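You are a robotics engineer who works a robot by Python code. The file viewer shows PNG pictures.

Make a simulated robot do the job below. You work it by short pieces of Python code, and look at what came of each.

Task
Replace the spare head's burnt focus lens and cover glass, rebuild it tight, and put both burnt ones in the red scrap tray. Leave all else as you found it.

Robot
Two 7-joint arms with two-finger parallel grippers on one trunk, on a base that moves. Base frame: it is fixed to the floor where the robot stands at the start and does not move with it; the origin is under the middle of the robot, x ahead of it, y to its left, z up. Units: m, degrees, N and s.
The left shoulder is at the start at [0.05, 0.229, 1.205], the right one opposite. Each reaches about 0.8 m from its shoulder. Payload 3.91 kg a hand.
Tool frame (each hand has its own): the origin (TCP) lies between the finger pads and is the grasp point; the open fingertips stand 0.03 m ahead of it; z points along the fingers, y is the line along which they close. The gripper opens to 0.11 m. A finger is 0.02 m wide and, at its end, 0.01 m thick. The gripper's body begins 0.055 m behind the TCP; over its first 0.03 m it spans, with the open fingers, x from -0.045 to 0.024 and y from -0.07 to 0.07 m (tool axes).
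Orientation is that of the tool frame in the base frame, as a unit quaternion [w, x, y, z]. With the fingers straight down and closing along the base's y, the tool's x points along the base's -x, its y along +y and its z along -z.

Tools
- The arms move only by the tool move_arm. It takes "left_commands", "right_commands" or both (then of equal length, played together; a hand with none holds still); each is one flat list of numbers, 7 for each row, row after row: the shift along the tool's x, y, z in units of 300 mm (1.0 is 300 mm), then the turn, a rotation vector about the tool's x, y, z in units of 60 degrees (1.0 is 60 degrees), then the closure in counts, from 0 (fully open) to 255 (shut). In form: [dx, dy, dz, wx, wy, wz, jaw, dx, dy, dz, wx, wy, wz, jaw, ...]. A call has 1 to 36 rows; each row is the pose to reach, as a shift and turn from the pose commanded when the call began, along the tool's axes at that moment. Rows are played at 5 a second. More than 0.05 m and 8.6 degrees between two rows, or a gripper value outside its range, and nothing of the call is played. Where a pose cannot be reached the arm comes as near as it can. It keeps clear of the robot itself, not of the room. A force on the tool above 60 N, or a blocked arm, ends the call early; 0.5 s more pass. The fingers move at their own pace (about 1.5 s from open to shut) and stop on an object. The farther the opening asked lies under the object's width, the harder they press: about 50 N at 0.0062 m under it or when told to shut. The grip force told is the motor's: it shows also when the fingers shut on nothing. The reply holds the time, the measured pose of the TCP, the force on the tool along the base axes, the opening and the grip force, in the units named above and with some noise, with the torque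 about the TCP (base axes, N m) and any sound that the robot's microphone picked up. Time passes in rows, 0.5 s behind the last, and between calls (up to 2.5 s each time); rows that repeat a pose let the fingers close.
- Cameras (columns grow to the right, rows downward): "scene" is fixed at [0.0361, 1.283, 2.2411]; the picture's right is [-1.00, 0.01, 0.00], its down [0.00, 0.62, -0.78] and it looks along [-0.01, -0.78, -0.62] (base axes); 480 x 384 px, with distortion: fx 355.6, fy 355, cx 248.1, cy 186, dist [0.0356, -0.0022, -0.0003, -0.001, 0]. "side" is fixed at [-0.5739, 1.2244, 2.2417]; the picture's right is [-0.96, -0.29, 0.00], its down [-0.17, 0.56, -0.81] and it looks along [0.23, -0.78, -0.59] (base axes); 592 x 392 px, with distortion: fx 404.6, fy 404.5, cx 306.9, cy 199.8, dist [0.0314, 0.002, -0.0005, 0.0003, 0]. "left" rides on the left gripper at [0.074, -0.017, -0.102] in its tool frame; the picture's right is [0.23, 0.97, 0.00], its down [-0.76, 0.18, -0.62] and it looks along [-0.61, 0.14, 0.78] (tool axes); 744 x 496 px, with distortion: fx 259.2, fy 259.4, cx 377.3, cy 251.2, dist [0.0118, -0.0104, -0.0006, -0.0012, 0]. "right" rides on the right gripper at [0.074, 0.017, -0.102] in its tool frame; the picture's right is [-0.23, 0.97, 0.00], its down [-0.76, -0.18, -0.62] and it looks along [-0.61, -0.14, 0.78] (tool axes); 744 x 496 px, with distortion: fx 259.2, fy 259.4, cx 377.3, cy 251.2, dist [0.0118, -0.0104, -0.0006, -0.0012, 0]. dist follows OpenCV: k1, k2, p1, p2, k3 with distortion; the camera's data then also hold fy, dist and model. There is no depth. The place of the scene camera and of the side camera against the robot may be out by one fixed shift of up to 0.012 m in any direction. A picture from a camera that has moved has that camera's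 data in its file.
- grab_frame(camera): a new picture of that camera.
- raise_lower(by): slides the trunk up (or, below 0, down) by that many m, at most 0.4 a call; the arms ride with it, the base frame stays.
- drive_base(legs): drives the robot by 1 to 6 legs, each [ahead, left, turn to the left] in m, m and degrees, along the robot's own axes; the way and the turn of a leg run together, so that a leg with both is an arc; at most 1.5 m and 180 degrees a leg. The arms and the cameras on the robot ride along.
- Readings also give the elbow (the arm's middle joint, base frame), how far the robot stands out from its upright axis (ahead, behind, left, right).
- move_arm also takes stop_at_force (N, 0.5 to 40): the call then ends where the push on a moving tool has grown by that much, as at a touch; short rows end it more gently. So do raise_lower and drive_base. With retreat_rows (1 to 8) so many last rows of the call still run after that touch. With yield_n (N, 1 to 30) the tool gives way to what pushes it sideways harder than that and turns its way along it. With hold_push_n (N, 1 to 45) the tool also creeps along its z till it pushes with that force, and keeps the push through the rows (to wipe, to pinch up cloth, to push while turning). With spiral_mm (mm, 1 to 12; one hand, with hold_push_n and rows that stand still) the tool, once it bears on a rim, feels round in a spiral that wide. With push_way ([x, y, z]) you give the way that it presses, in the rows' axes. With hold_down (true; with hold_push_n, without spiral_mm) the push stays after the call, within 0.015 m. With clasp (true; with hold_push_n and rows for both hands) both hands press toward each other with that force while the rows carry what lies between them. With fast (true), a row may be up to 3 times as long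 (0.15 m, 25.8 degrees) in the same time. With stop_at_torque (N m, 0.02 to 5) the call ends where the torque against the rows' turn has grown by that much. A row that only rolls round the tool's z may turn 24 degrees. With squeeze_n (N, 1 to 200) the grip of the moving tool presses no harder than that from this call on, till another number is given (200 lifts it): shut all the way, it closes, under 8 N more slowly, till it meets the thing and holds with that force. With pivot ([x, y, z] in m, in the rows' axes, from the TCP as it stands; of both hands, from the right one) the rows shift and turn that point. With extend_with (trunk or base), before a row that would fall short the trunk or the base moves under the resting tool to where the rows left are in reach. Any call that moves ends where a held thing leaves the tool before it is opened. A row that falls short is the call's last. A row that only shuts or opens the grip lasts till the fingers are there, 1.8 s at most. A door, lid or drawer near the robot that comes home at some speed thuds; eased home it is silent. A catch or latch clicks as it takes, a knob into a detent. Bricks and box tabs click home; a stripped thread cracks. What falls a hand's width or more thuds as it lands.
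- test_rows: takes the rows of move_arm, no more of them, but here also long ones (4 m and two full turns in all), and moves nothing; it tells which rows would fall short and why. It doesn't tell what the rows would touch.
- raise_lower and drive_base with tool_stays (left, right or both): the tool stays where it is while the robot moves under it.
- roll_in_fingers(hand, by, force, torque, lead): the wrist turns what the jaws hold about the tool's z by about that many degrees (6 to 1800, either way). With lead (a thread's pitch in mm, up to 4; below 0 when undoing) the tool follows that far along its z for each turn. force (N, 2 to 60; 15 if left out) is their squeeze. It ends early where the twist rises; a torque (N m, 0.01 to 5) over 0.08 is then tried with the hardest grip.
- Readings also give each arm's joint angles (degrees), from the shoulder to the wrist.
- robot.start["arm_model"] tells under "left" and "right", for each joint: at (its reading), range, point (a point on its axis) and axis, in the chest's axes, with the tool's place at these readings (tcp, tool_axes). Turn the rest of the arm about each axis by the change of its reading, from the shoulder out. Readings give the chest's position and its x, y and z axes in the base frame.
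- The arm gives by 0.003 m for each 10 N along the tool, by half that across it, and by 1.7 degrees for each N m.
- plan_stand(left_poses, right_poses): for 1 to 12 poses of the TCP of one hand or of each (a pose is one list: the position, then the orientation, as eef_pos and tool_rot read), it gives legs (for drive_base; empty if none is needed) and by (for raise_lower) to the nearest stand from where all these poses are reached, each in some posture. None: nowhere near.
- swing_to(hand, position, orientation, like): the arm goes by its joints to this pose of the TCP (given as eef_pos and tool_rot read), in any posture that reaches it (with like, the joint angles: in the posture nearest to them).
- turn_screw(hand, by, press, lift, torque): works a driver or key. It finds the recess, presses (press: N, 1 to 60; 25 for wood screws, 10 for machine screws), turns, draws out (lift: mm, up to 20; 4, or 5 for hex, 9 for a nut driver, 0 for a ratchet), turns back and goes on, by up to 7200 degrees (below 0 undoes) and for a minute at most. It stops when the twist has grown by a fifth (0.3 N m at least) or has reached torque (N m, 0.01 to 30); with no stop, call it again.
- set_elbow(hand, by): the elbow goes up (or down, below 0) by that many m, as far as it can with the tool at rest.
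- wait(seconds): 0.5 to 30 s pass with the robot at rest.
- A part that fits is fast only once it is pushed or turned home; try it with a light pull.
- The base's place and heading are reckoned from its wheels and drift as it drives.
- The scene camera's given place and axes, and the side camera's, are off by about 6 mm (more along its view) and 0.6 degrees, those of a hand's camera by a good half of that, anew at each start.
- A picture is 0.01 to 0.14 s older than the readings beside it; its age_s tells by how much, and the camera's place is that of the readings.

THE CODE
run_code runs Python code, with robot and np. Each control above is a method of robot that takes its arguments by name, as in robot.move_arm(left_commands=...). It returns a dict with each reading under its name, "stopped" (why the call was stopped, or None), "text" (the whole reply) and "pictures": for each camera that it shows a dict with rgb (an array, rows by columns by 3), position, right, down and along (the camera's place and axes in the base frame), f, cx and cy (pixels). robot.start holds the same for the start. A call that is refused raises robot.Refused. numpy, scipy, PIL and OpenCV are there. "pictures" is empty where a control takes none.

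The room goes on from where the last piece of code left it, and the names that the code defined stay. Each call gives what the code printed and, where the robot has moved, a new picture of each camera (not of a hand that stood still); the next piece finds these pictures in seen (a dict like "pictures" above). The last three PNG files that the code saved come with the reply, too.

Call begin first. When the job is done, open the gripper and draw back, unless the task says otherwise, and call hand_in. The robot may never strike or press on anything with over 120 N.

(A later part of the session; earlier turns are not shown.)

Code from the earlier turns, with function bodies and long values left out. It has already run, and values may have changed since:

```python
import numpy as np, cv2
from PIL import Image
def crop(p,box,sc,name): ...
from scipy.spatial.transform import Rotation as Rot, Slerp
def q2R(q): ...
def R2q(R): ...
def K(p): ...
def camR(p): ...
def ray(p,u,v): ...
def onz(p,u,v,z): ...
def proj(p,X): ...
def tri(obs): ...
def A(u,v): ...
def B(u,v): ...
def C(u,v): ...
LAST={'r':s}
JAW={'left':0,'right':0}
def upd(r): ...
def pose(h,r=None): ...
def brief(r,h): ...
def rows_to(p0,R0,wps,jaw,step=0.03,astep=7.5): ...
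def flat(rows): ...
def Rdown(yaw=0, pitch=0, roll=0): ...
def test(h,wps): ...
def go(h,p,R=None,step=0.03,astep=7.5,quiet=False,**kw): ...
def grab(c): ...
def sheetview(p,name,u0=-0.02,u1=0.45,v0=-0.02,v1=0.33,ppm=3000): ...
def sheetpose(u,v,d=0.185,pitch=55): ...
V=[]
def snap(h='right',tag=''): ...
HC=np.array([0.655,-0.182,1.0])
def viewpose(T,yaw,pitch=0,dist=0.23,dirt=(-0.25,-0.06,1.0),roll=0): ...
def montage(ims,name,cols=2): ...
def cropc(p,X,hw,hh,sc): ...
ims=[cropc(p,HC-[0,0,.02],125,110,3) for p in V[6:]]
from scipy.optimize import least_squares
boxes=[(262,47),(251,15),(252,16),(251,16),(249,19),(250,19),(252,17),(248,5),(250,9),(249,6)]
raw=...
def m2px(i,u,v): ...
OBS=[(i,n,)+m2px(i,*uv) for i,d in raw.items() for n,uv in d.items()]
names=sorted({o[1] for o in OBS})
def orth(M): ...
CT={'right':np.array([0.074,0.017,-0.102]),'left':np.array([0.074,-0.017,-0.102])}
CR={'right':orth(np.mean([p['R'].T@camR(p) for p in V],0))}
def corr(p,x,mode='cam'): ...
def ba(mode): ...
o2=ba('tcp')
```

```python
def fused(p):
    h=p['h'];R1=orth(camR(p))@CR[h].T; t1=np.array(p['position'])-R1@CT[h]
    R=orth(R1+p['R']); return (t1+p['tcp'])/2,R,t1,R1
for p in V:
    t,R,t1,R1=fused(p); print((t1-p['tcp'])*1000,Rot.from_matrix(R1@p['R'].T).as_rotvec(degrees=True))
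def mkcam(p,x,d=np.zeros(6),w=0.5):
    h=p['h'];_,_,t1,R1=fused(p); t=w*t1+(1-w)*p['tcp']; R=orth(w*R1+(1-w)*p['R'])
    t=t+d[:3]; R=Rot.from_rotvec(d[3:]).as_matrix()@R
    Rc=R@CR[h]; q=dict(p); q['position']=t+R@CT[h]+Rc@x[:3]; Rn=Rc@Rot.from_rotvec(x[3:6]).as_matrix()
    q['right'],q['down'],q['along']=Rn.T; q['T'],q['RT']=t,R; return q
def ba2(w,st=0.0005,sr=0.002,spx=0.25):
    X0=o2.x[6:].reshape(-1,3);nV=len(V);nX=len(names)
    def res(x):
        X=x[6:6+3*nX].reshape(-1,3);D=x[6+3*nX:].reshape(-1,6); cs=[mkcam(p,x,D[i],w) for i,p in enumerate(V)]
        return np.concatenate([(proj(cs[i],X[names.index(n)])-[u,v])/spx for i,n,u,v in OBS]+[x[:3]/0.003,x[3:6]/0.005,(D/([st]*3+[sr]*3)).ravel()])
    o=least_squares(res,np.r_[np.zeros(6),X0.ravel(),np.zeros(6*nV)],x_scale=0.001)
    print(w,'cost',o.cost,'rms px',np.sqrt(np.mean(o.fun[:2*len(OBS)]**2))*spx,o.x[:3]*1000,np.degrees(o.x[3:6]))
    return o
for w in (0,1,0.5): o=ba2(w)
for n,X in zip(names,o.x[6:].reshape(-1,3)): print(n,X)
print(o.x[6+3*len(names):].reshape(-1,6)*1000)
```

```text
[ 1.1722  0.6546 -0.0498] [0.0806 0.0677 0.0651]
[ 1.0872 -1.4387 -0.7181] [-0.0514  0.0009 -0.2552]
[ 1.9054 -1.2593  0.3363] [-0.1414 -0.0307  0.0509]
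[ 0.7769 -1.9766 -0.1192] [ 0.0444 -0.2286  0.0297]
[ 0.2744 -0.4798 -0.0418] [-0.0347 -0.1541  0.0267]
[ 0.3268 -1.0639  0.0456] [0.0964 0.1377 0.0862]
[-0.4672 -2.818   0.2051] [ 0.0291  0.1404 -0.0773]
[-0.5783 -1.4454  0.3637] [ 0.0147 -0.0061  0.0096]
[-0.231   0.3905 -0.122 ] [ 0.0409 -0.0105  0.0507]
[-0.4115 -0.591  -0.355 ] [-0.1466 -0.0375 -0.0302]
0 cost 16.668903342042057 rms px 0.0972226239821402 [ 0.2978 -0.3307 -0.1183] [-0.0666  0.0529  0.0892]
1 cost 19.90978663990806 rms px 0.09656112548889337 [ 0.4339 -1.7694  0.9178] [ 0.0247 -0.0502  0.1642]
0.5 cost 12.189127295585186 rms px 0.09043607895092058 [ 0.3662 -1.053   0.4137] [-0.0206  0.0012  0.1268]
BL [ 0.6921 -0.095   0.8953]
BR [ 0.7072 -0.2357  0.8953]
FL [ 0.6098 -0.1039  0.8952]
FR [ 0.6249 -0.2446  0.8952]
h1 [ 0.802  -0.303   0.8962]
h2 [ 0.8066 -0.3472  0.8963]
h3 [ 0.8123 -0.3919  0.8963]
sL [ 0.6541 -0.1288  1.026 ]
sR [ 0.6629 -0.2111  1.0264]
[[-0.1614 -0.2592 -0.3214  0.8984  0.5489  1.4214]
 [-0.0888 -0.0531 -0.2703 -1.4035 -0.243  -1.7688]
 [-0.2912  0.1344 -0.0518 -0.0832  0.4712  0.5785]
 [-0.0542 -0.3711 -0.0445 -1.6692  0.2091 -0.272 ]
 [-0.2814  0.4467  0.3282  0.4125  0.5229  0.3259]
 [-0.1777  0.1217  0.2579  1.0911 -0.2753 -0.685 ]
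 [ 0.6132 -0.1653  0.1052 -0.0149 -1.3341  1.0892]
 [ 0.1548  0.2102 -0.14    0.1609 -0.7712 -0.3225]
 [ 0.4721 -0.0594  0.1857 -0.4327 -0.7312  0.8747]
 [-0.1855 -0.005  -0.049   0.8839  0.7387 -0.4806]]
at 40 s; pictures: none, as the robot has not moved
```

```python
XC={'right':o.x[:6].copy(),'left':np.zeros(6)}
Dv=o.x[6+3*len(names):].reshape(-1,6)
CV=[mkcam(p,XC['right'],Dv[i]) for i,p in enumerate(V)]
PT=dict(zip(names,o.x[6:6+3*len(names)].reshape(-1,3)))
YAW=6.13
HO=np.array([0.6585,-0.1699,0.]);HR=Rot.from_euler('z',YAW,degrees=True).as_matrix()
def H(a,b,z): return HO+HR@np.array([a,b,z])/1000
def toH(X): return ((np.array(X)-HO)@HR*1000).round(1)
def T(d):
    X,e=tri([(CV[i],)+m2px(i,*uv) for i,uv in d.items()]); return toH(X),e
for n,d in dict(plateFL={8:(467,883),7:(1018,256),9:(1355,968),6:(266,156),3:(199,628)},
 plateBL={8:(599,954),7:(1210,208),6:(421,113),3:(369,586)},
 plateFR={8:(277,1129),7:(1110,499),9:(986,1060),0:(203,279)},
 ugFL={8:(457,833),7:(1012,209)},ugBL={8:(586,908),7:(1199,158)},ugFR={8:(273,1087),9:(980,1017)},
 lgFL={8:(440,762),7:(1002,135),9:(1332,861)},
 waterFR={8:(236,1074),9:(895,968),0:(151,260),1:(761,156)},waterFL={9:(1426,828),0:(535,171),1:(1175,291)},
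 green={0:(336,215),1:(1001,217),2:(1503,216),3:(208,845),6:(272,352),7:(1033,424),8:(318,1028),9:(1162,992)},
 blue={0:(519,256),2:(1732,67),4:(733,675),6:(334,68),7:(1086,108),8:(560,812),9:(1391,969)},
 yellow={0:(366,385),1:(971,400),2:(1607,346),3:(323,867),4:(909,879),5:(1516,907),6:(380,372),7:(1174,550),8:(445,1213),9:(1208,1242)},
 nutL={0:(475,307),1:(1090,383),2:(1695,165),3:(287,651),5:(1395,889),6:(348,178),7:(1127,315),8:(520,996),9:(1332,1085)},
 bossFL={7:(991,353),8:(325,1000)},
 ).items(): print(n,*T(d))
def ortho(p,z,a0,a1,b0,b1,ppm=8,grid=True):
    # picture up = +a (away from robot), picture left = +b
    Bb,Aa=np.meshgrid(np.arange(b1,b0,-1/ppm),np.arange(a1,a0,-1/ppm))
    X=HO+np.stack([Aa,Bb,np.full_like(Aa,z)],-1).reshape(-1,3)@HR.T/1000
    uv=proj(p,X).reshape(Aa.shape+(2,)).astype(np.float32)
    im=cv2.remap(p['rgb'],uv[...,0],uv[...,1],cv2.INTER_CUBIC)
    if grid:
        st=10 if ppm>=4 else 50
        for a in range(int(np.ceil(a0/st))*st,int(a1)+1,st):
            for b in range(int(np.ceil(b0/st))*st,int(b1)+1,st):
                cv2.drawMarker(im,(int(round((b1-b)*ppm)),int(round((a1-a)*ppm))),(255,0,255),cv2.MARKER_CROSS,5,1)
            cv2.putText(im,str(a),(2,int((a1-a)*ppm)+4),0,0.4,(0,255,255),1)
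        for b in range(int(np.ceil(b0/st))*st,int(b1)+1,st): cv2.putText(im,str(b),(int((b1-b)*ppm)-10,12),0,0.4,(0,255,255),1)
    return Image.fromarray(im)
montage([ortho(CV[i],1027,-50,30,-85,85,8) for i in (1,3)],'a.png',1)
ortho(CV[0],886,-190,300,-360,400,2).save('b.png')
def elev(p,a,b0,b1,z0,z1,ppm=8):
    Bb,Z=np.meshgrid(np.arange(b1,b0,-1/ppm),np.arange(z1,z0,-1/ppm))
    X=HO+np.stack([np.full_like(Z,a),Bb,Z],-1).reshape(-1,3)@HR.T/1000
    uv=proj(p,X).reshape(Z.shape+(2,)).astype(np.float32)
    im=cv2.remap(p['rgb'],uv[...,0],uv[...,1],cv2.INTER_CUBIC)
    for z in range(int(np.ceil(z0/10))*10,int(z1)+1,10):
        for b in range(int(np.ceil(b0/10))*10,int(b1)+1,10):
            cv2.drawMarker(im,(int(round((b1-b)*ppm)),int(round((z1-z)*ppm))),(255,0,255),cv2.MARKER_CROSS,5,1)
        cv2.putText(im,str(z),(2,int((z1-z)*ppm)+4),0,0.4,(0,255,255),1)
    for b in range(int(np.ceil(b0/10))*10,int(b1)+1,10): cv2.putText(im,str(b),(int((b1-b)*ppm)-10,12),0,0.4,(0,255,255),1)
    return Image.fromarray(im)
elev(CV[9],-22,-90,90,930,1040).save('c.png')
```

```text
plateFL [ -22.6   50.3 1010.1] [0.5, 0.3, 1.0, 0.4, 0.3]
plateBL [  23.5   50.3 1010.4] [0.8, 0.3, 0.5, 0.9]
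plateFR [ -23.1  -50.1 1011. ] [0.5, 1.0, 0.5, 1.2]
ugFL [-22.7  51.1 995.4] [0.1, 0.1]
ugBL [ 23.4  50.6 994.7] [0.4, 0.4]
ugFR [-22.4 -51.3 994. ] [0.7, 0.7]
lgFL [-23.1  51.4 971.2] [0.5, 0.3, 0.2]
waterFR [-23.7 -76.6 969.2] [0.2, 0.6, 0.2, 0.7]
waterFL [-22.7  77.7 967.6] [0.1, 0.3, 0.3]
green [ -35.5    0.  1016. ] [0.7, 0.9, 0.9, 1.3, 0.8, 1.2, 0.2, 0.7]
blue [ -0.   65.5 990.4] [0.4, 0.5, 0.3, 0.8, 0.4, 0.5, 0.3]
yellow [  -0.1   -0.1 1066.8] [0.3, 0.4, 0.3, 0.6, 0.6, 0.2, 0.2, 0.5, 0.6, 0.6]
nutL [   0.    41.3 1026.1] [0.2, 0.4, 0.0, 0.2, 0.3, 0.0, 0.2, 0.2, 0.1]
bossFL [ -39.6   15.2 1010.8] [7.6, 7.6]
at 40 s; pictures: a.png, b.png, c.png
```

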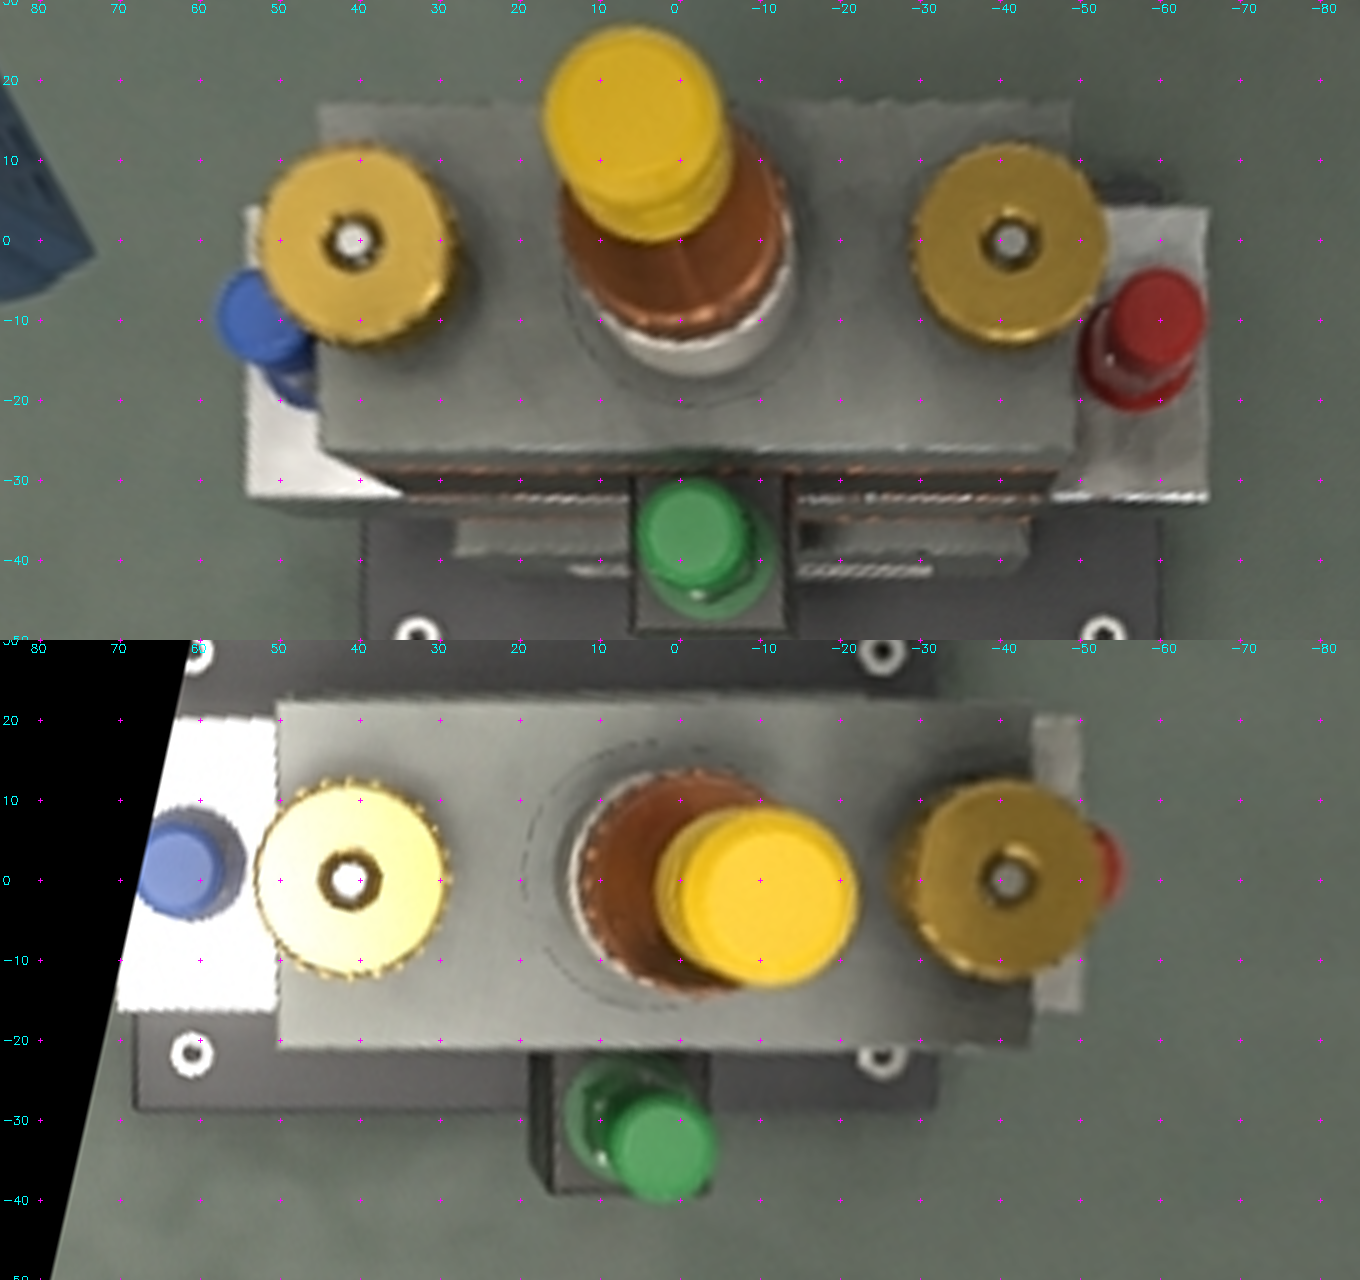

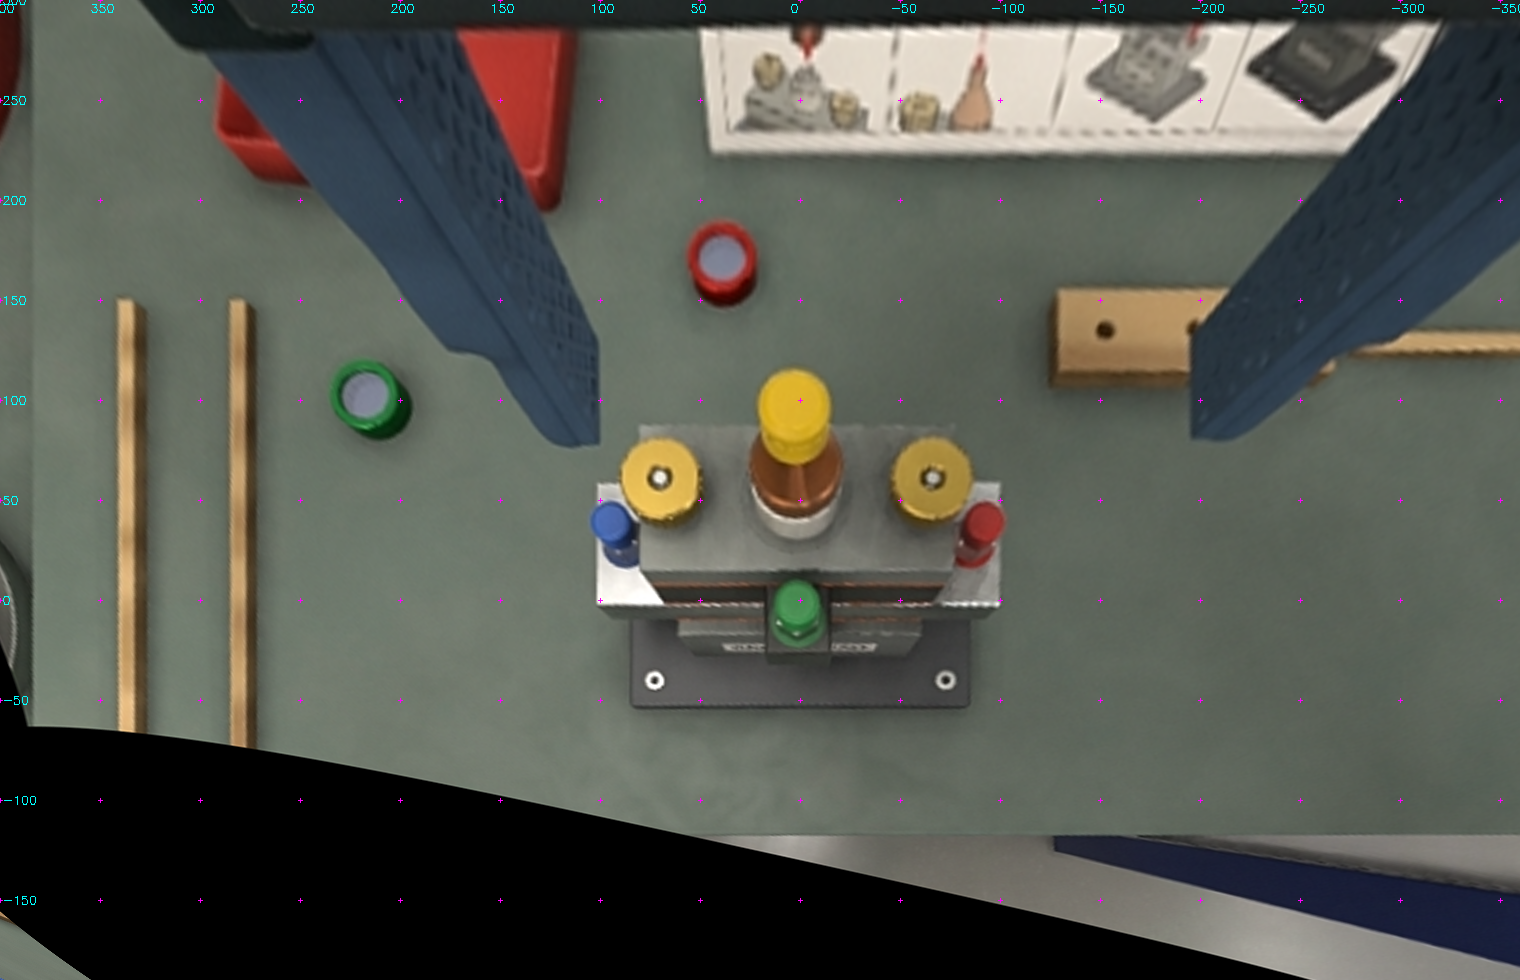

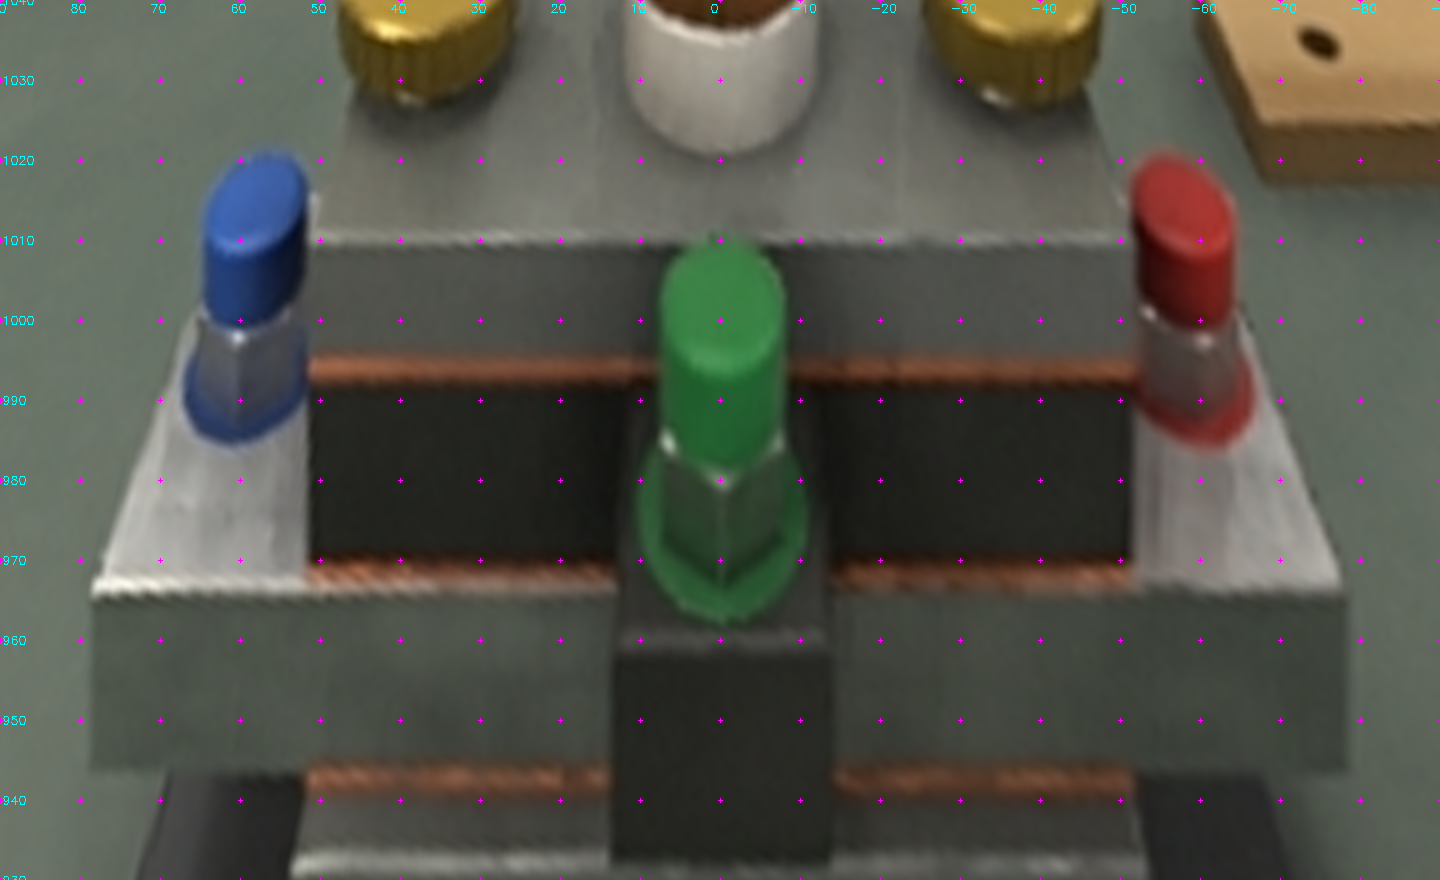

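```python
CMD={h:pose(h) for h in('left','right')}
LOG=[]
def cnt(w): return float(np.clip(255*(1-w/110.),0,255))
def RH(yaw=-90,pitch=0,roll=0): return Rdown(YAW+yaw,pitch,roll)
def run(h,wps,step=0.03,astep=8.0,hold=0,**kw):
    p0,R0=CMD[h]; rows=rows_to(p0,R0,wps,JAW[h],step,astep)
    rows+= [rows[-1]]*hold
    return runrows(h,rows,**kw)
def runrows(h,rows,**kw):
    while rows:
        p0,R0=CMD[h]; part,rest=rows[:36],rows[36:]
        r=upd(robot.move_arm(**{h+'_commands':flat(part)},**kw))
        l=np.array(part[-1]); JAW[h]=l[6]
        if r['stopped'] or 'out of reach' in r['text'] or any(k in kw for k in('hold_push_n','yield_n','spiral_mm')):
            CMD[h]=pose(h); print('RESYNC'); brief(r,h); r['bad']=True; return r
        p1=p0+R0@l[:3]*0.3; R1=R0@Rot.from_rotvec(l[3:6]*60,degrees=True).as_matrix(); CMD[h]=(p1,R1)
        rows=[list(R1.T@(p0+R0@np.array(q[:3])*0.3-p1)/0.3)+list(Rot.from_matrix(R1.T@R0@Rot.from_rotvec(np.array(q[3:6])*60,degrees=True).as_matrix()).as_rotvec(degrees=True)/60)+[q[6]] for q in rest]
    for l in r['text'].split('\n'):
        if any(w in l.lower() for w in('sound','heard','click','thud','crack','microphone')): print('   >>',l)
    return r
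def force(h,r=None):
    r=r or LAST['r']; return np.array(r.get(h+'_mean force',r[h+'_ft_force']),float)
def st(h='right',tag=''):
    r=LAST['r'];p,R=pose(h);pc,Rc=CMD[h]
    e=(p-pc)@HR*1000; er=Rot.from_matrix(R@Rc.T).as_rotvec(degrees=True)@HR
    print(f"{tag} t={r['t']} cmd={toH(pc)} err={e.round(1)} rot={er.round(2)} F={(force(h)@HR).round(1)} T={(np.array(r[h+'_ft_torque'])@HR).round(2)} w={r[h+'_gripper_width']*1000:.1f} g={r[h+'_finger_force']}")
    LOG.append((h,pc.copy(),e,er))
def mv(h,a,b,z,R=None,step=0.03,hold=0,w=None,show=True,**kw):
    R=CMD[h][1] if R is None else R
    r=run(h,[(H(a,b,z),R,JAW[h] if w is None else cnt(w))],step=step,hold=hold,**kw)
    if show: st(h)
    if r.get('bad'): raise RuntimeError('stopped')
    return r
def jaw(h,w,hold=3,show=True,**kw):
    r=runrows(h,[[0,0,0,0,0,0,cnt(w)]]*(1+hold),**kw)
    if show: st(h,'jaw')
    return r
def down(h,zmin,dz=1.0,flim=3.0,show=True):
    f0=force(h)[2]
    while True:
        a,b,z=(CMD[h][0]-HO)@HR*1000
        if z<=zmin+1e-3: return False
        mv(h,a,b,max(zmin,z-dz),hold=3,show=show)
        if force(h)[2]-f0>flim: return True
mv('right',-30,0,1160,RH(-90))
mv('right',-30,150,1140,RH(-90),w=20)
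mv('right',-30,150,935,hold=3)
down('right',905,dz=2)
```

```text
 t=43.0 cmd=[ -30.   -0. 1160.] err=[-1.  -1.  -1.8] rot=[-0.07  0.25  0.03] F=[-0.2 -0.3  0. ] T=[ 0.01 -0.   -0.04] w=109.9 g=0.1
 t=44.7 cmd=[ -30.  150. 1140.] err=[-0.5  1.7 -4.1] rot=[-0.31  0.34 -0.13] F=[0.  0.  0.2] T=[ 0.01 -0.   -0.02] w=19.7 g=0.1
 t=46.7 cmd=[-30. 150. 935.] err=[-0.2  1.5 -2.3] rot=[-0.23  0.26 -0.13] F=[ 0.3  0.2 -0.2] T=[-0.   -0.01 -0.02] w=19.7 g=0.1
 t=47.6 cmd=[-30. 150. 933.] err=[ 0.4  0.1 -2.7] rot=[-0.23  0.26 -0.13] F=[-0.2  0.2 -0.1] T=[-0.01 -0.01  0.01] w=19.7 g=0.1
 t=48.5 cmd=[-30. 150. 931.] err=[-0.1 -1.  -1.9] rot=[-0.22  0.42 -0.13] F=[0.1 0.1 0. ] T=[0.02 0.01 0.  ] w=19.7 g=0.1
 t=49.4 cmd=[-30. 150. 929.] err=[-0.  -0.6 -1.8] rot=[-0.23  0.26 -0.13] F=[ 0.  -0.2  0.1] T=[0.01 0.01 0.  ] w=19.7 g=0.0
 t=50.3 cmd=[-30. 150. 927.] err=[-0.7 -1.  -2.9] rot=[-0.23  0.26 -0.13] F=[0.3 0.1 0. ] T=[0.03 0.01 0.  ] w=19.7 g=0.0
 t=51.2 cmd=[-30. 150. 925.] err=[-1.1  0.2 -1.8] rot=[-0.23  0.26 -0.13] F=[-0.1  0.1 -0.1] T=[ 0.01  0.03 -0.02] w=19.7 g=0.1
 t=52.1 cmd=[-30. 150. 923.] err=[-0.  -0.4 -2.6] rot=[-0.23  0.26 -0.13] F=[0.4 0.1 0.1] T=[-0.02  0.    0.01] w=19.7 g=0.0
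 t=53.0 cmd=[-30. 150. 921.] err=[-0.4 -0.  -2.7] rot=[-0.23  0.26 -0.13] F=[ 0.   0.3 -0.1] T=[-0.   -0.02 -0.03] w=19.7 g=0.0
 t=53.9 cmd=[-30. 150. 919.] err=[-0.2 -0.4 -1.9] rot=[-0.23  0.26 -0.13] F=[ 0.  -0.1  0.1] T=[-0.03 -0.01 -0.01] w=19.7 g=0.1
 t=54.8 cmd=[-30. 150. 917.] err=[-0.1 -0.9 -0.9] rot=[-0.23  0.26 -0.13] F=[-0.2  0.1  0. ] T=[0.01 0.04 0.01] w=19.7 g=0.0
 t=55.7 cmd=[-30. 150. 915.] err=[-0.6  0.  -1.9] rot=[-0.23  0.26 -0.13] F=[ 0.4 -0.1  0.2] T=[-0.   -0.02  0.03] w=19.7 g=0.0
 t=56.6 cmd=[-30. 150. 913.] err=[-0.2  1.  -1.7] rot=[-0.23  0.26 -0.13] F=[-0.1  0.3  0.1] T=[-0.03  0.04  0.04] w=19.7 g=0.1
 t=57.5 cmd=[-30. 150. 911.] err=[-0.7 -1.1 -1.4] rot=[-0.15  0.17  0.03] F=[-0.5 -0.8  2.9] T=[-0.02 -0.06 -0.02] w=19.7 g=0.0
at 58 s; pictures: scene, right, side
```

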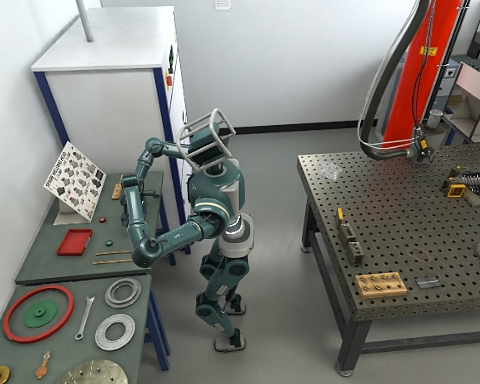

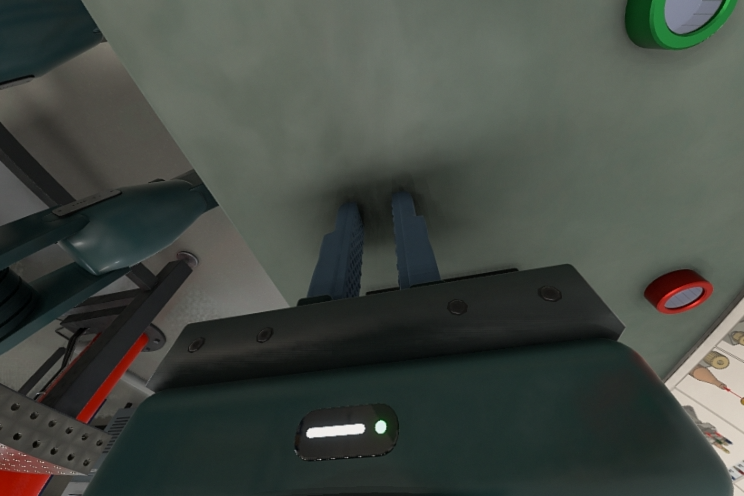

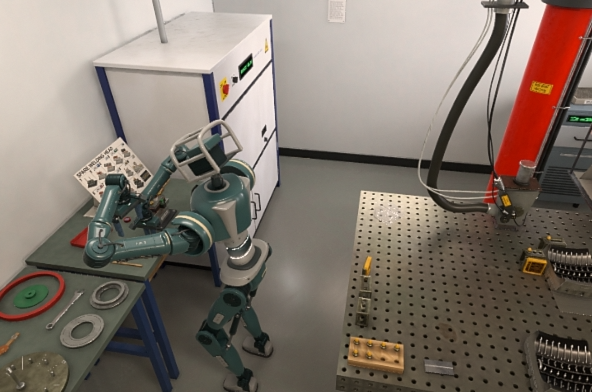

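```python
def recal(h,n,rot=True):
    L=[l for l in LOG if l[0]==h][-n:]
    e=np.mean([l[2] for l in L],0);er=np.mean([l[3] for l in L],0)
    p,R=CMD[h]; CMD[h]=(p+HR@e/1000,(Rot.from_rotvec(HR@er,degrees=True).as_matrix()@R) if rot else R); print('recal',e.round(2),er.round(2))
LOG.pop(); recal('right',12)
mv('right',-30,150,1120,RH(-90),w=45,hold=2)
mv('right',0,41.4,1120,hold=2)
def shot(h='right',tag=''):
    g=robot.grab_frame(camera=h); p=dict(g['pictures'][h]); p['tcp'],p['R']=pose(h); p['h']=h;p['tag']=tag;p['cmd']=CMD[h]
    q=dict(p); t=CMD[h][0]; R=orth(CMD[h][1]+p['R']) ;x=XC[h]
    Rc=R@CR[h]; q['position']=t+R@CT[h]+Rc@x[:3]; Rn=Rc@Rot.from_rotvec(x[3:6]).as_matrix()
    q['right'],q['down'],q['along']=Rn.T; q['raw']=p; W.append(q); return q
W=[]
a1=shot()
mv('right',0,41.4,1075,hold=2)
a2=shot()
montage([ortho(q,1026,-30,30,-60,80,9) for q in (a1,a2)],'a.png',1)
```

```text
recal [-0.26 -0.14 -2.09] [-0.23  0.27 -0.13]
 t=60.0 cmd=[ -30.  150. 1120.] err=[-0.5  0.3  1.7] rot=[ 0.4  -0.1  -0.05] F=[0.  0.1 0.1] T=[0.03 0.03 0.03] w=44.8 g=0.0
 t=61.3 cmd=[   0.    41.4 1120. ] err=[-0.4  0.1  0.5] rot=[ 0.32 -0.02  0.11] F=[ 0.2 -0.7 -0.1] T=[ 0.01 -0.    0.02] w=44.8 g=0.1
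 t=62.4 cmd=[   0.    41.4 1075. ] err=[ 0.3 -1.1  0.4] rot=[ 0.32 -0.02  0.03] F=[ 0.2 -0.1 -0.5] T=[0.   0.01 0.  ] w=44.8 g=0.1
at 62 s; pictures: scene, right, side, a.png
```

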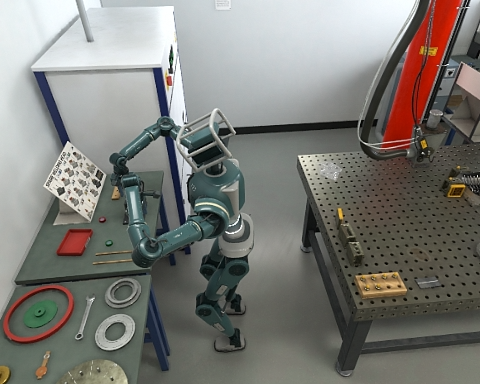

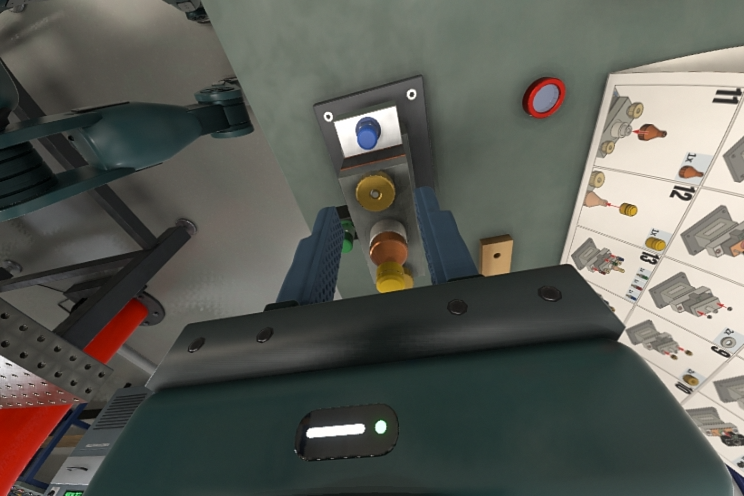

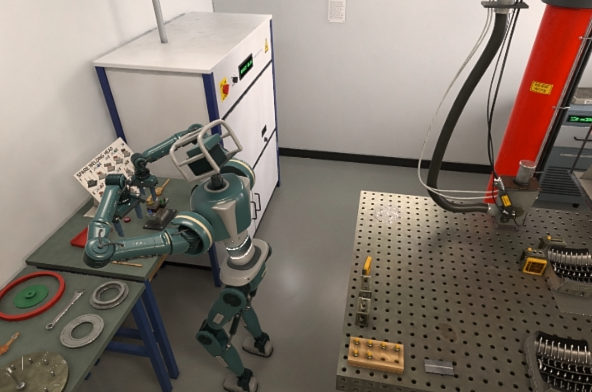

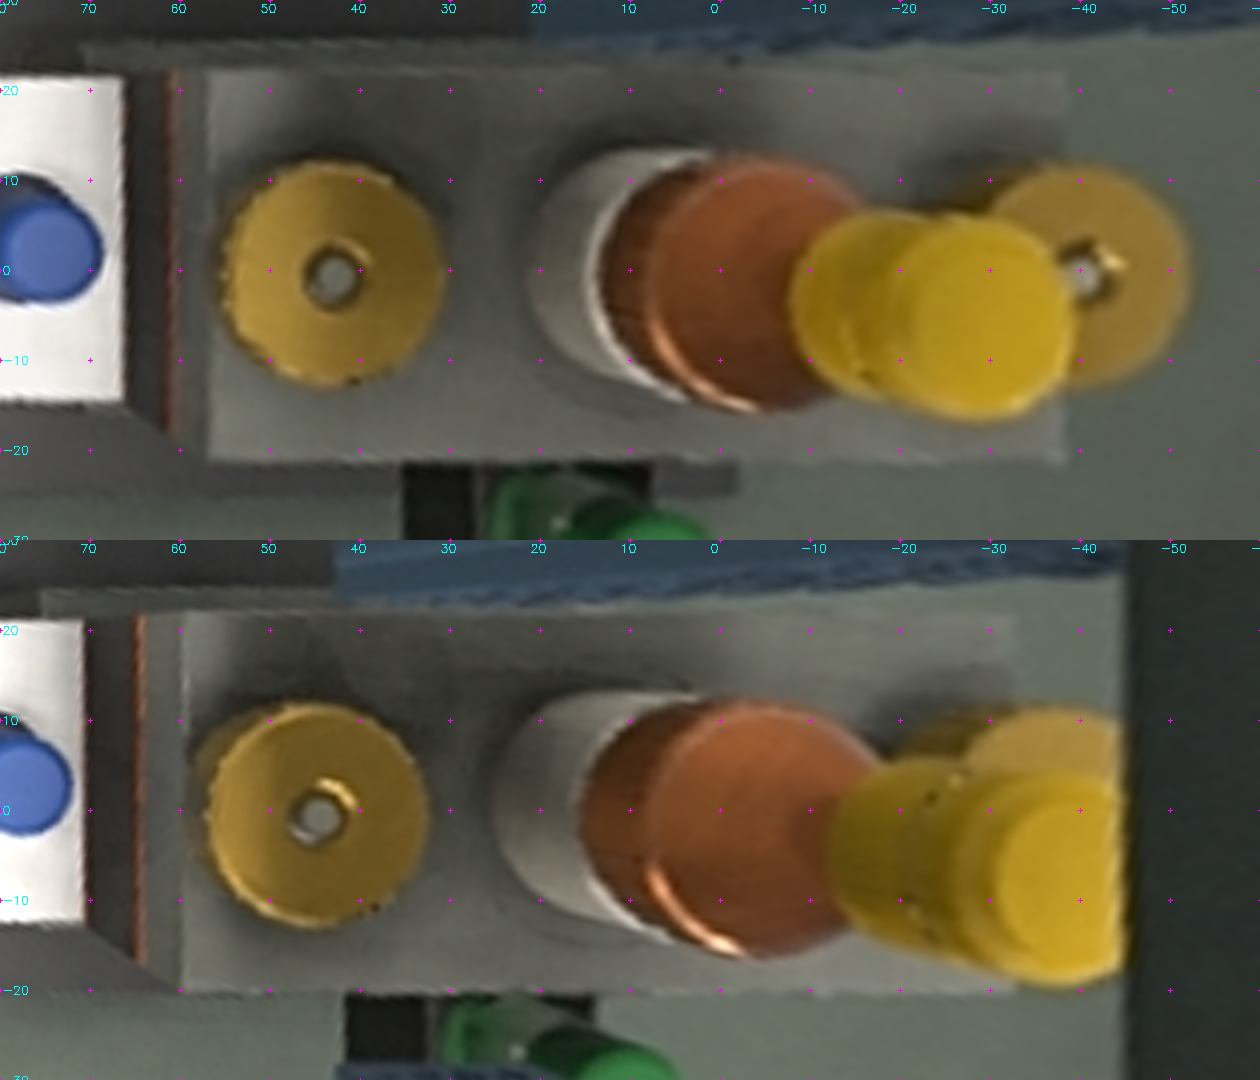

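```python
def blob(p,X,rad=5,kind='screw'):
    u,v=proj(p,X); g=p['rgb'].astype(float).min(2)
    for it in range(4):
        x0,y0=int(round(u)),int(round(v)); R_=rad+2
        if x0<R_ or y0<R_ or x0>743-R_ or y0>495-R_: return None
        yy,xx=np.mgrid[y0-R_:y0+R_+1,x0-R_:x0+R_+1]; P=g[y0-R_:y0+R_+1,x0-R_:x0+R_+1]
        m=np.hypot(xx-u,yy-v)<=rad+0.5
        lo=np.percentile(P[m],25); wt=np.clip((P-lo)/(P[m].max()-lo)-0.25,0,0.5)*m
        u,v=(wt*xx).sum()/wt.sum(),(wt*yy).sum()/wt.sum()
    return np.array([u,v])
for q in (a1,a2):
    p=q['raw']; _,_,t1,R1=fused(p)
    print('cmd',toH(p['cmd'][0]),'tcp',toH(p['tcp']),'cam',toH(t1),Rot.from_matrix(R1@p['cmd'][1].T).as_rotvec(degrees=True)@HR)
    for n,rad in(('FL',8),('BL',8),('sL',4)):
        uv=blob(q,PT[n],rad)
        if uv is not None: print(n,uv,proj(q,PT[n]),toH(onz(q,*uv,PT[n][2])),toH(onz(mkcam(p,XC['right'],w=1),*uv,PT[n][2])),toH(PT[n]))
```

```text
cmd [   0.    41.4 1120. ] tcp [  -0.4   41.5 1120.5] cam [   1.3   40.4 1120.1] [ 0.389 -0.017  0.02 ]
FL [335.202  109.4469] [334.9975 109.8135] [-41.   71.1 895.2] [-39.7  71.  895.2] [-41.3  70.8 895.2]
BL [407.4267  89.28  ] [408.3114  90.0131] [ 40.6  71.8 895.3] [ 42.   71.6 895.3] [ 41.5  70.9 895.3]
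sL [375.2624 169.658 ] [377.1503 171.4546] [  -1.   43. 1026.] [   0.3   42.3 1026. ] [   0.    41.3 1026. ]
cmd [   0.    41.4 1075. ] tcp [   0.3   40.3 1075.4] cam [   1.6   39.2 1075.4] [ 0.3171 -0.0156 -0.038 ]
FL [328.1697 116.5138] [329.2108 118.8559] [-41.6  73.  895.2] [-40.   71.3 895.2] [-41.3  70.8 895.2]
BL [411.0366  93.7328] [412.822   96.5651] [ 40.2  73.5 895.3] [ 41.9  71.8 895.3] [ 41.5  70.9 895.3]
sL [376.9261 195.0021] [377.1858 198.4604] [   0.4   43.7 1026. ] [   2.    41.4 1026. ] [   0.    41.3 1026. ]
at 62 s; pictures: none, as the robot has not moved
```

```python
def check(h='right',keys=(('FL',8),('BL',8),('sL',3))):
    q=shot(h);p=q['raw'];_,_,t1,R1=fused(p);c=p['cmd'][0]
    es=[]
    for n,rad in keys:
        uv=blob(q,PT[n],rad)
        if uv is not None: es.append((PT[n]-onz(q,*uv,PT[n][2]))@HR*1000)
    print('z',toH(c),'tcp',((p['tcp']-c)@HR*1000).round(1),'cam',((t1-c)@HR*1000).round(1),'rot',(Rot.from_matrix(R1@p['cmd'][1].T).as_rotvec(degrees=True)@HR).round(2),'vis',np.array(es)[:,:2].round(1).tolist(),LAST['r']['chest position'])
    return q
for z in (1075,1075,1078,1081,1084,1100,1120,1100,1084,1075):
    mv('right',0,41.4,z,hold=2,show=False); check()
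upd(robot.wait(seconds=3));check();
```

```text
z [   0.    41.4 1075. ] tcp [ 0.2 -1.   0.3] cam [ 1.5 -2.1  0.4] rot [ 0.31 -0.01 -0.03] vis [[0.3, -2.4], [1.2, -2.5], [0.0, -2.1]] [0.1517, 0.0003, 1.2045]
z [   0.    41.4 1075. ] tcp [ 0.2 -1.   0.3] cam [ 1.5 -2.1  0.4] rot [ 0.31 -0.02 -0.03] vis [[0.3, -2.4], [1.2, -2.5], [-0.0, -2.1]] [0.1517, 0.0003, 1.2045]
z [   0.    41.4 1078. ] tcp [ 2.3 -0.6  1.5] cam [ 1.4 -1.8  2.5] rot [ 0.32  0.01 -0.05] vis [[0.4, -2.3], [1.4, -2.3], [-0.0, -2.1]] [0.1517, 0.0003, 1.2045]
z [   0.    41.4 1081. ] tcp [ 0.6 -0.9 -0.8] cam [ 1.4 -1.1  1.2] rot [ 0.34  0.04 -0.07] vis [[0.5, -2.2], [1.4, -2.2], [0.8, -2.4]] [0.1517, 0.0003, 1.2045]
z [   0.    41.4 1084. ] tcp [-1.2 -1.7  0.4] cam [-0.6 -1.8 -0.1] rot [ 0.36  0.01 -0.05] vis [[-0.2, -2.2], [0.6, -1.9], [-0.1, -2.6]] [0.1517, 0.0003, 1.2045]
z [   0.    41.4 1100. ] tcp [-0.8 -1.5  2. ] cam [-0.4 -2.5  0.7] rot [0.34 0.04 0.04] vis [[-1.2, -2.1], [0.2, -2.6], [-0.3, -3.4]] [0.1518, 0.0003, 1.2045]
z [   0.    41.4 1120. ] tcp [-0.9 -1.4  0.8] cam [-1.4 -2.2  0.4] rot [ 0.35 -0.08 -0.04] vis [[-1.8, -1.3], [-0.5, -1.9], [-0.8, -2.3]] [0.1518, 0.0003, 1.2045]
z [   0.    41.4 1100. ] tcp [-1.9 -1.6  0.8] cam [-0.  -2.  -0.3] rot [ 0.27 -0.02 -0.  ] vis [[-0.8, -2.2], [0.0, -2.8], [-0.4, -3.2]] [0.1515, -0.0004, 1.2034]
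z [   0.    41.4 1084. ] tcp [ 0.  -0.1  0.1] cam [ 0.8 -2.7  0.7] rot [ 0.33 -0.03  0.04] vis [[-0.6, -2.4], [0.0, -2.2], [-0.4, -2.8]] [0.1517, -0.0005, 1.2034]
z [   0.    41.4 1075. ] tcp [-0.3 -0.7  0.6] cam [-0.2 -1.6  0.3] rot [ 0.45 -0.06 -0.1 ] vis [[-0.6, -2.1], [0.0, -2.3], [-0.2, -2.6]] [0.1518, -0.0005, 1.2034]
z [   0.    41.4 1075. ] tcp [-0.3 -0.6  0.6] cam [-0.3 -1.5  0.3] rot [ 0.45 -0.04 -0.07] vis [[-0.7, -2.0], [-0.1, -2.0], [-0.3, -2.4]] [0.1518, -0.0005, 1.2034]
at 73 s; pictures: scene, side
```

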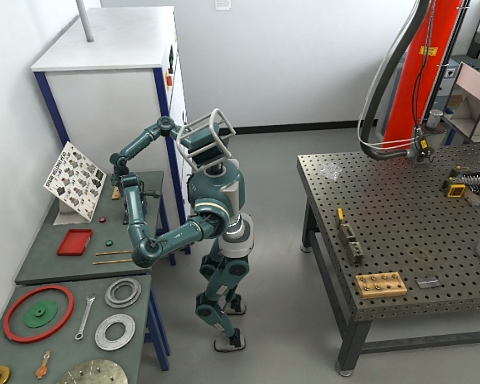

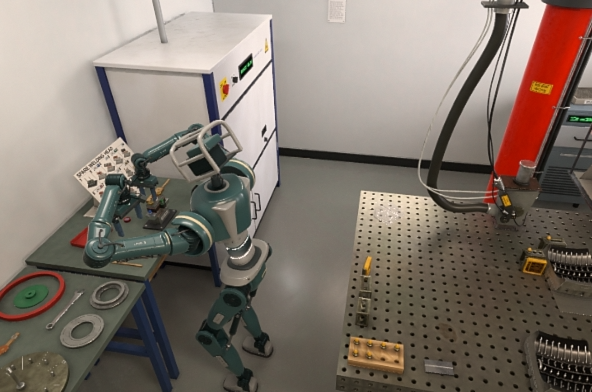

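```python
def shiftcmd(h,da,db,dz=0): CMD[h]=(CMD[h][0]+HR@np.array([da,db,dz])/1000,CMD[h][1])
shiftcmd('right',-0.2,-2.0,0.4)
CMD['right']=(CMD['right'][0],Rot.from_rotvec(HR@np.array([0.25,0,0]),degrees=True).as_matrix()@CMD['right'][1])
mv('right',0,41.4,1070,RH(-90),w=34,hold=2)
mv('right',0,41.4,1052,step=0.006,hold=2)
down('right',1045,dz=2.5)
jaw('right',0,hold=6,squeeze_n=12)
q=shot(); crop(q,(270,110,490,300),5,'a.png')
```

```text
t=73.4 cmd=[   0.    41.4 1070. ] err=[-0.2  1.  -1. ] rot=[-0.24  0.09 -0.05] F=[0.2 0.1 0. ] T=[0.   0.   0.01] w=33.5 g=0.1
 t=74.7 cmd=[   0.    41.4 1052. ] err=[-0.7  1.   0.7] rot=[-0.24  0.09 -0.05] F=[-0.1 -0.3  0.2] T=[0.   0.01 0.04] w=33.5 g=0.0
 t=75.6 cmd=[   0.    41.4 1049.5] err=[-0.8  1.5  0.1] rot=[-0.08  0.09 -0.05] F=[ 0.1 -0.4 -0.1] T=[ 0.01 -0.01  0.  ] w=33.5 g=0.0
 t=76.5 cmd=[   0.    41.4 1047. ] err=[-0.1  0.6  0.2] rot=[-0.08  0.09 -0.05] F=[-0.1  0.  -0. ] T=[ 0.01 -0.02  0.01] w=33.5 g=0.1
 t=77.4 cmd=[   0.    41.4 1045. ] err=[-0.9  0.6  0. ] rot=[-0.16  0.01 -0.05] F=[-0.1  0.   0. ] T=[-0.02  0.   -0.02] w=33.5 g=0.1
jaw t=79.8 cmd=[   0.    41.4 1045. ] err=[-0.8  0.6  0. ] rot=[-0.16  0.01 -0.05] F=[-0.  -0.   0.2] T=[ 0.    0.   -0.02] w=24.1 g=8.2
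at 80 s; pictures: scene, right, side, a.png
```

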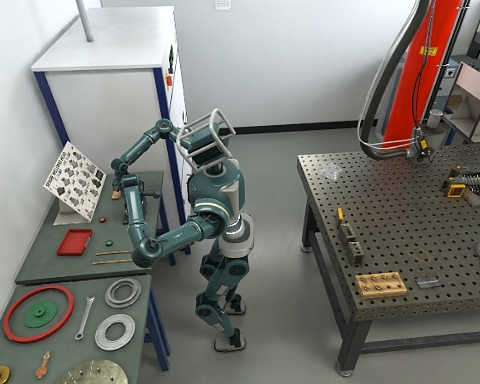

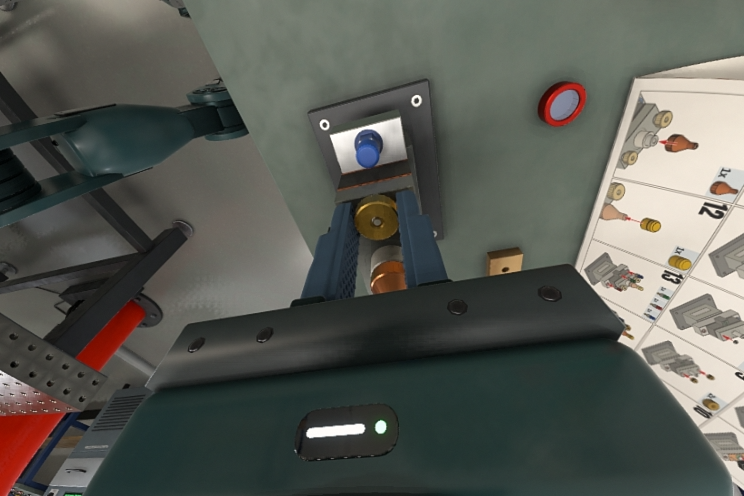

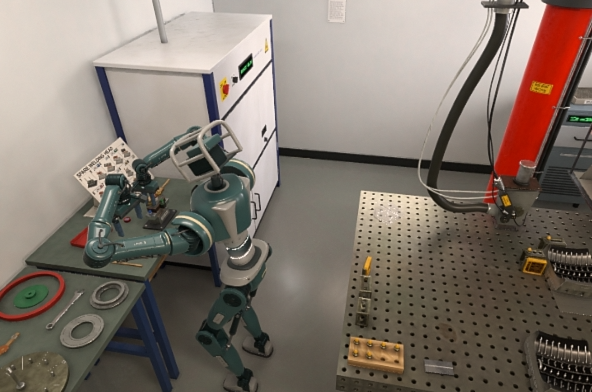

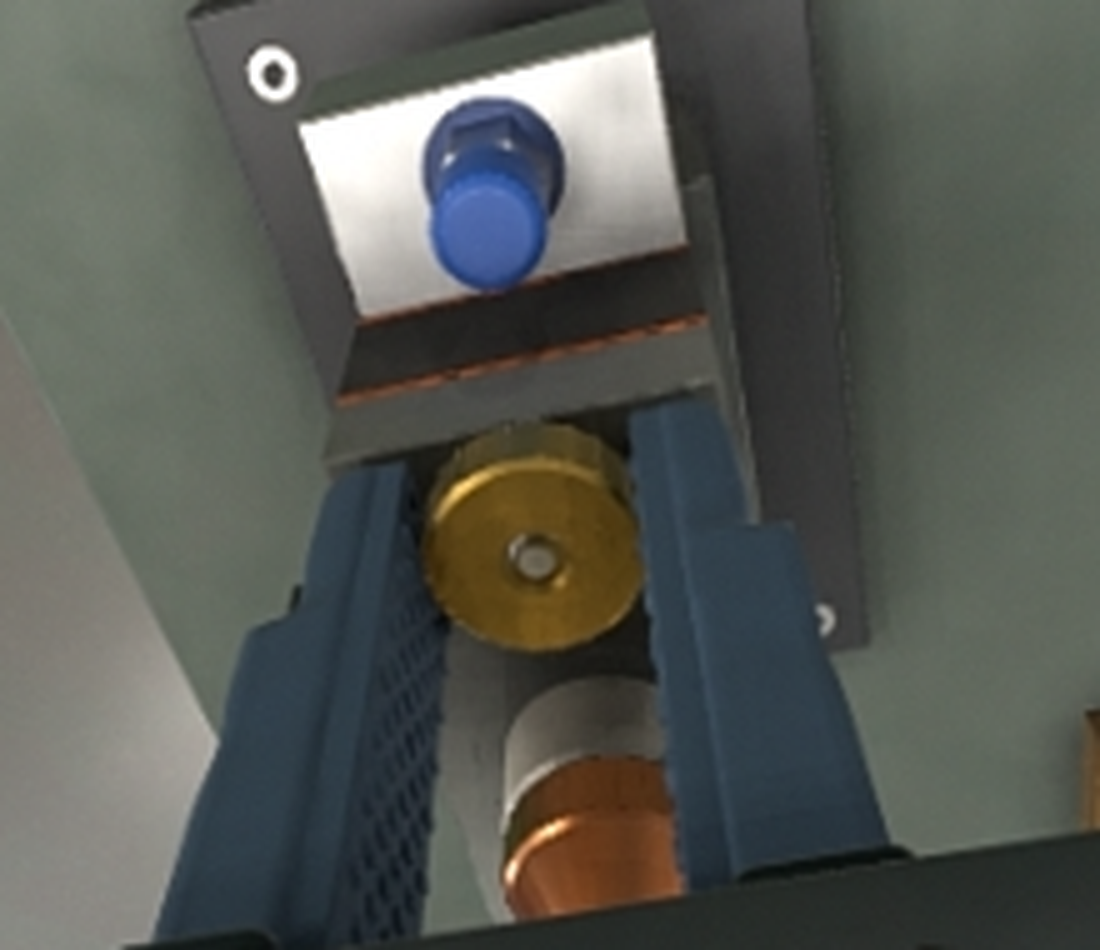

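```python
jaw('right',31)
for y in (-70,-55,-45):
    mv('right',0,41.4,1045,RH(y),hold=2)
jaw('right',0,hold=6,squeeze_n=25); q1=shot()
jaw('right',31)
for y in (-110,-125,-135):
    mv('right',0,41.4,1045,RH(y),hold=2)
jaw('right',0,hold=6,squeeze_n=25); q2=shot()
montage([cropc(q,PT['sL'],90,90,4)[0] for q in(q1,q2)],'a.png',2)
```

```text
jaw t=81.0 cmd=[   0.    41.4 1045. ] err=[-0.8  0.6  0. ] rot=[-0.16  0.01 -0.05] F=[-0.1 -0.  -0.2] T=[ 0.03  0.02 -0.01] w=31.6 g=0.1
 t=82.1 cmd=[   0.    41.4 1045. ] err=[0.  1.1 0.5] rot=[-0.18  0.14  0.17] F=[0.2 0.  0. ] T=[-0.03  0.02 -0.01] w=31.6 g=0.1
 t=83.0 cmd=[   0.    41.4 1045. ] err=[-1.   2.7 -0.8] rot=[-0.16 -0.04  0.35] F=[0.3 0.1 0. ] T=[-0.   -0.01  0.02] w=31.6 g=0.3
 t=83.9 cmd=[   0.    41.4 1045. ] err=[-0.9  1.4 -0.6] rot=[-0.15 -0.05  0.08] F=[ 0.1  0.2 -0. ] T=[-0.01  0.02 -0.01] w=31.6 g=0.1
jaw t=85.9 cmd=[   0.    41.4 1045. ] err=[-1.   1.4 -0.7] rot=[-0.26 -0.    0.08] F=[-0.  -0.3  0.1] T=[0.03 0.01 0.  ] w=23.6 g=23.1
jaw t=87.1 cmd=[   0.    41.4 1045. ] err=[-1.   1.4 -0.7] rot=[-0.26 -0.    0.08] F=[-0.1 -0.3  0.1] T=[ 0.02 -0.02  0.01] w=31.4 g=0.0
 t=89.4 cmd=[   0.    41.4 1045. ] err=[-1.1  1.2 -1.1] rot=[-0.13 -0.22  0.06] F=[ 0.2 -0.   0.3] T=[-0.01  0.02  0.  ] w=31.4 g=0.0
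 t=90.3 cmd=[   0.    41.4 1045. ] err=[ 0.8  1.1 -0.4] rot=[-0.27 -0.25  0.21] F=[-0.2 -0.1  0. ] T=[-0.   -0.02 -0.02] w=31.4 g=0.0
 t=91.3 cmd=[   0.    41.4 1045. ] err=[0.3 1.8 1.2] rot=[-0.29 -0.22  0.05] F=[-0.1 -0.2 -0.5] T=[ 0.    0.02 -0.01] w=31.4 g=0.0
jaw t=93.3 cmd=[   0.    41.4 1045. ] err=[0.1 1.8 1.2] rot=[-0.29 -0.22  0.21] F=[-0.3 -0.2  0.2] T=[0.04 0.02 0.04] w=23.5 g=22.9
at 93 s; pictures: scene, right, side, a.png
```

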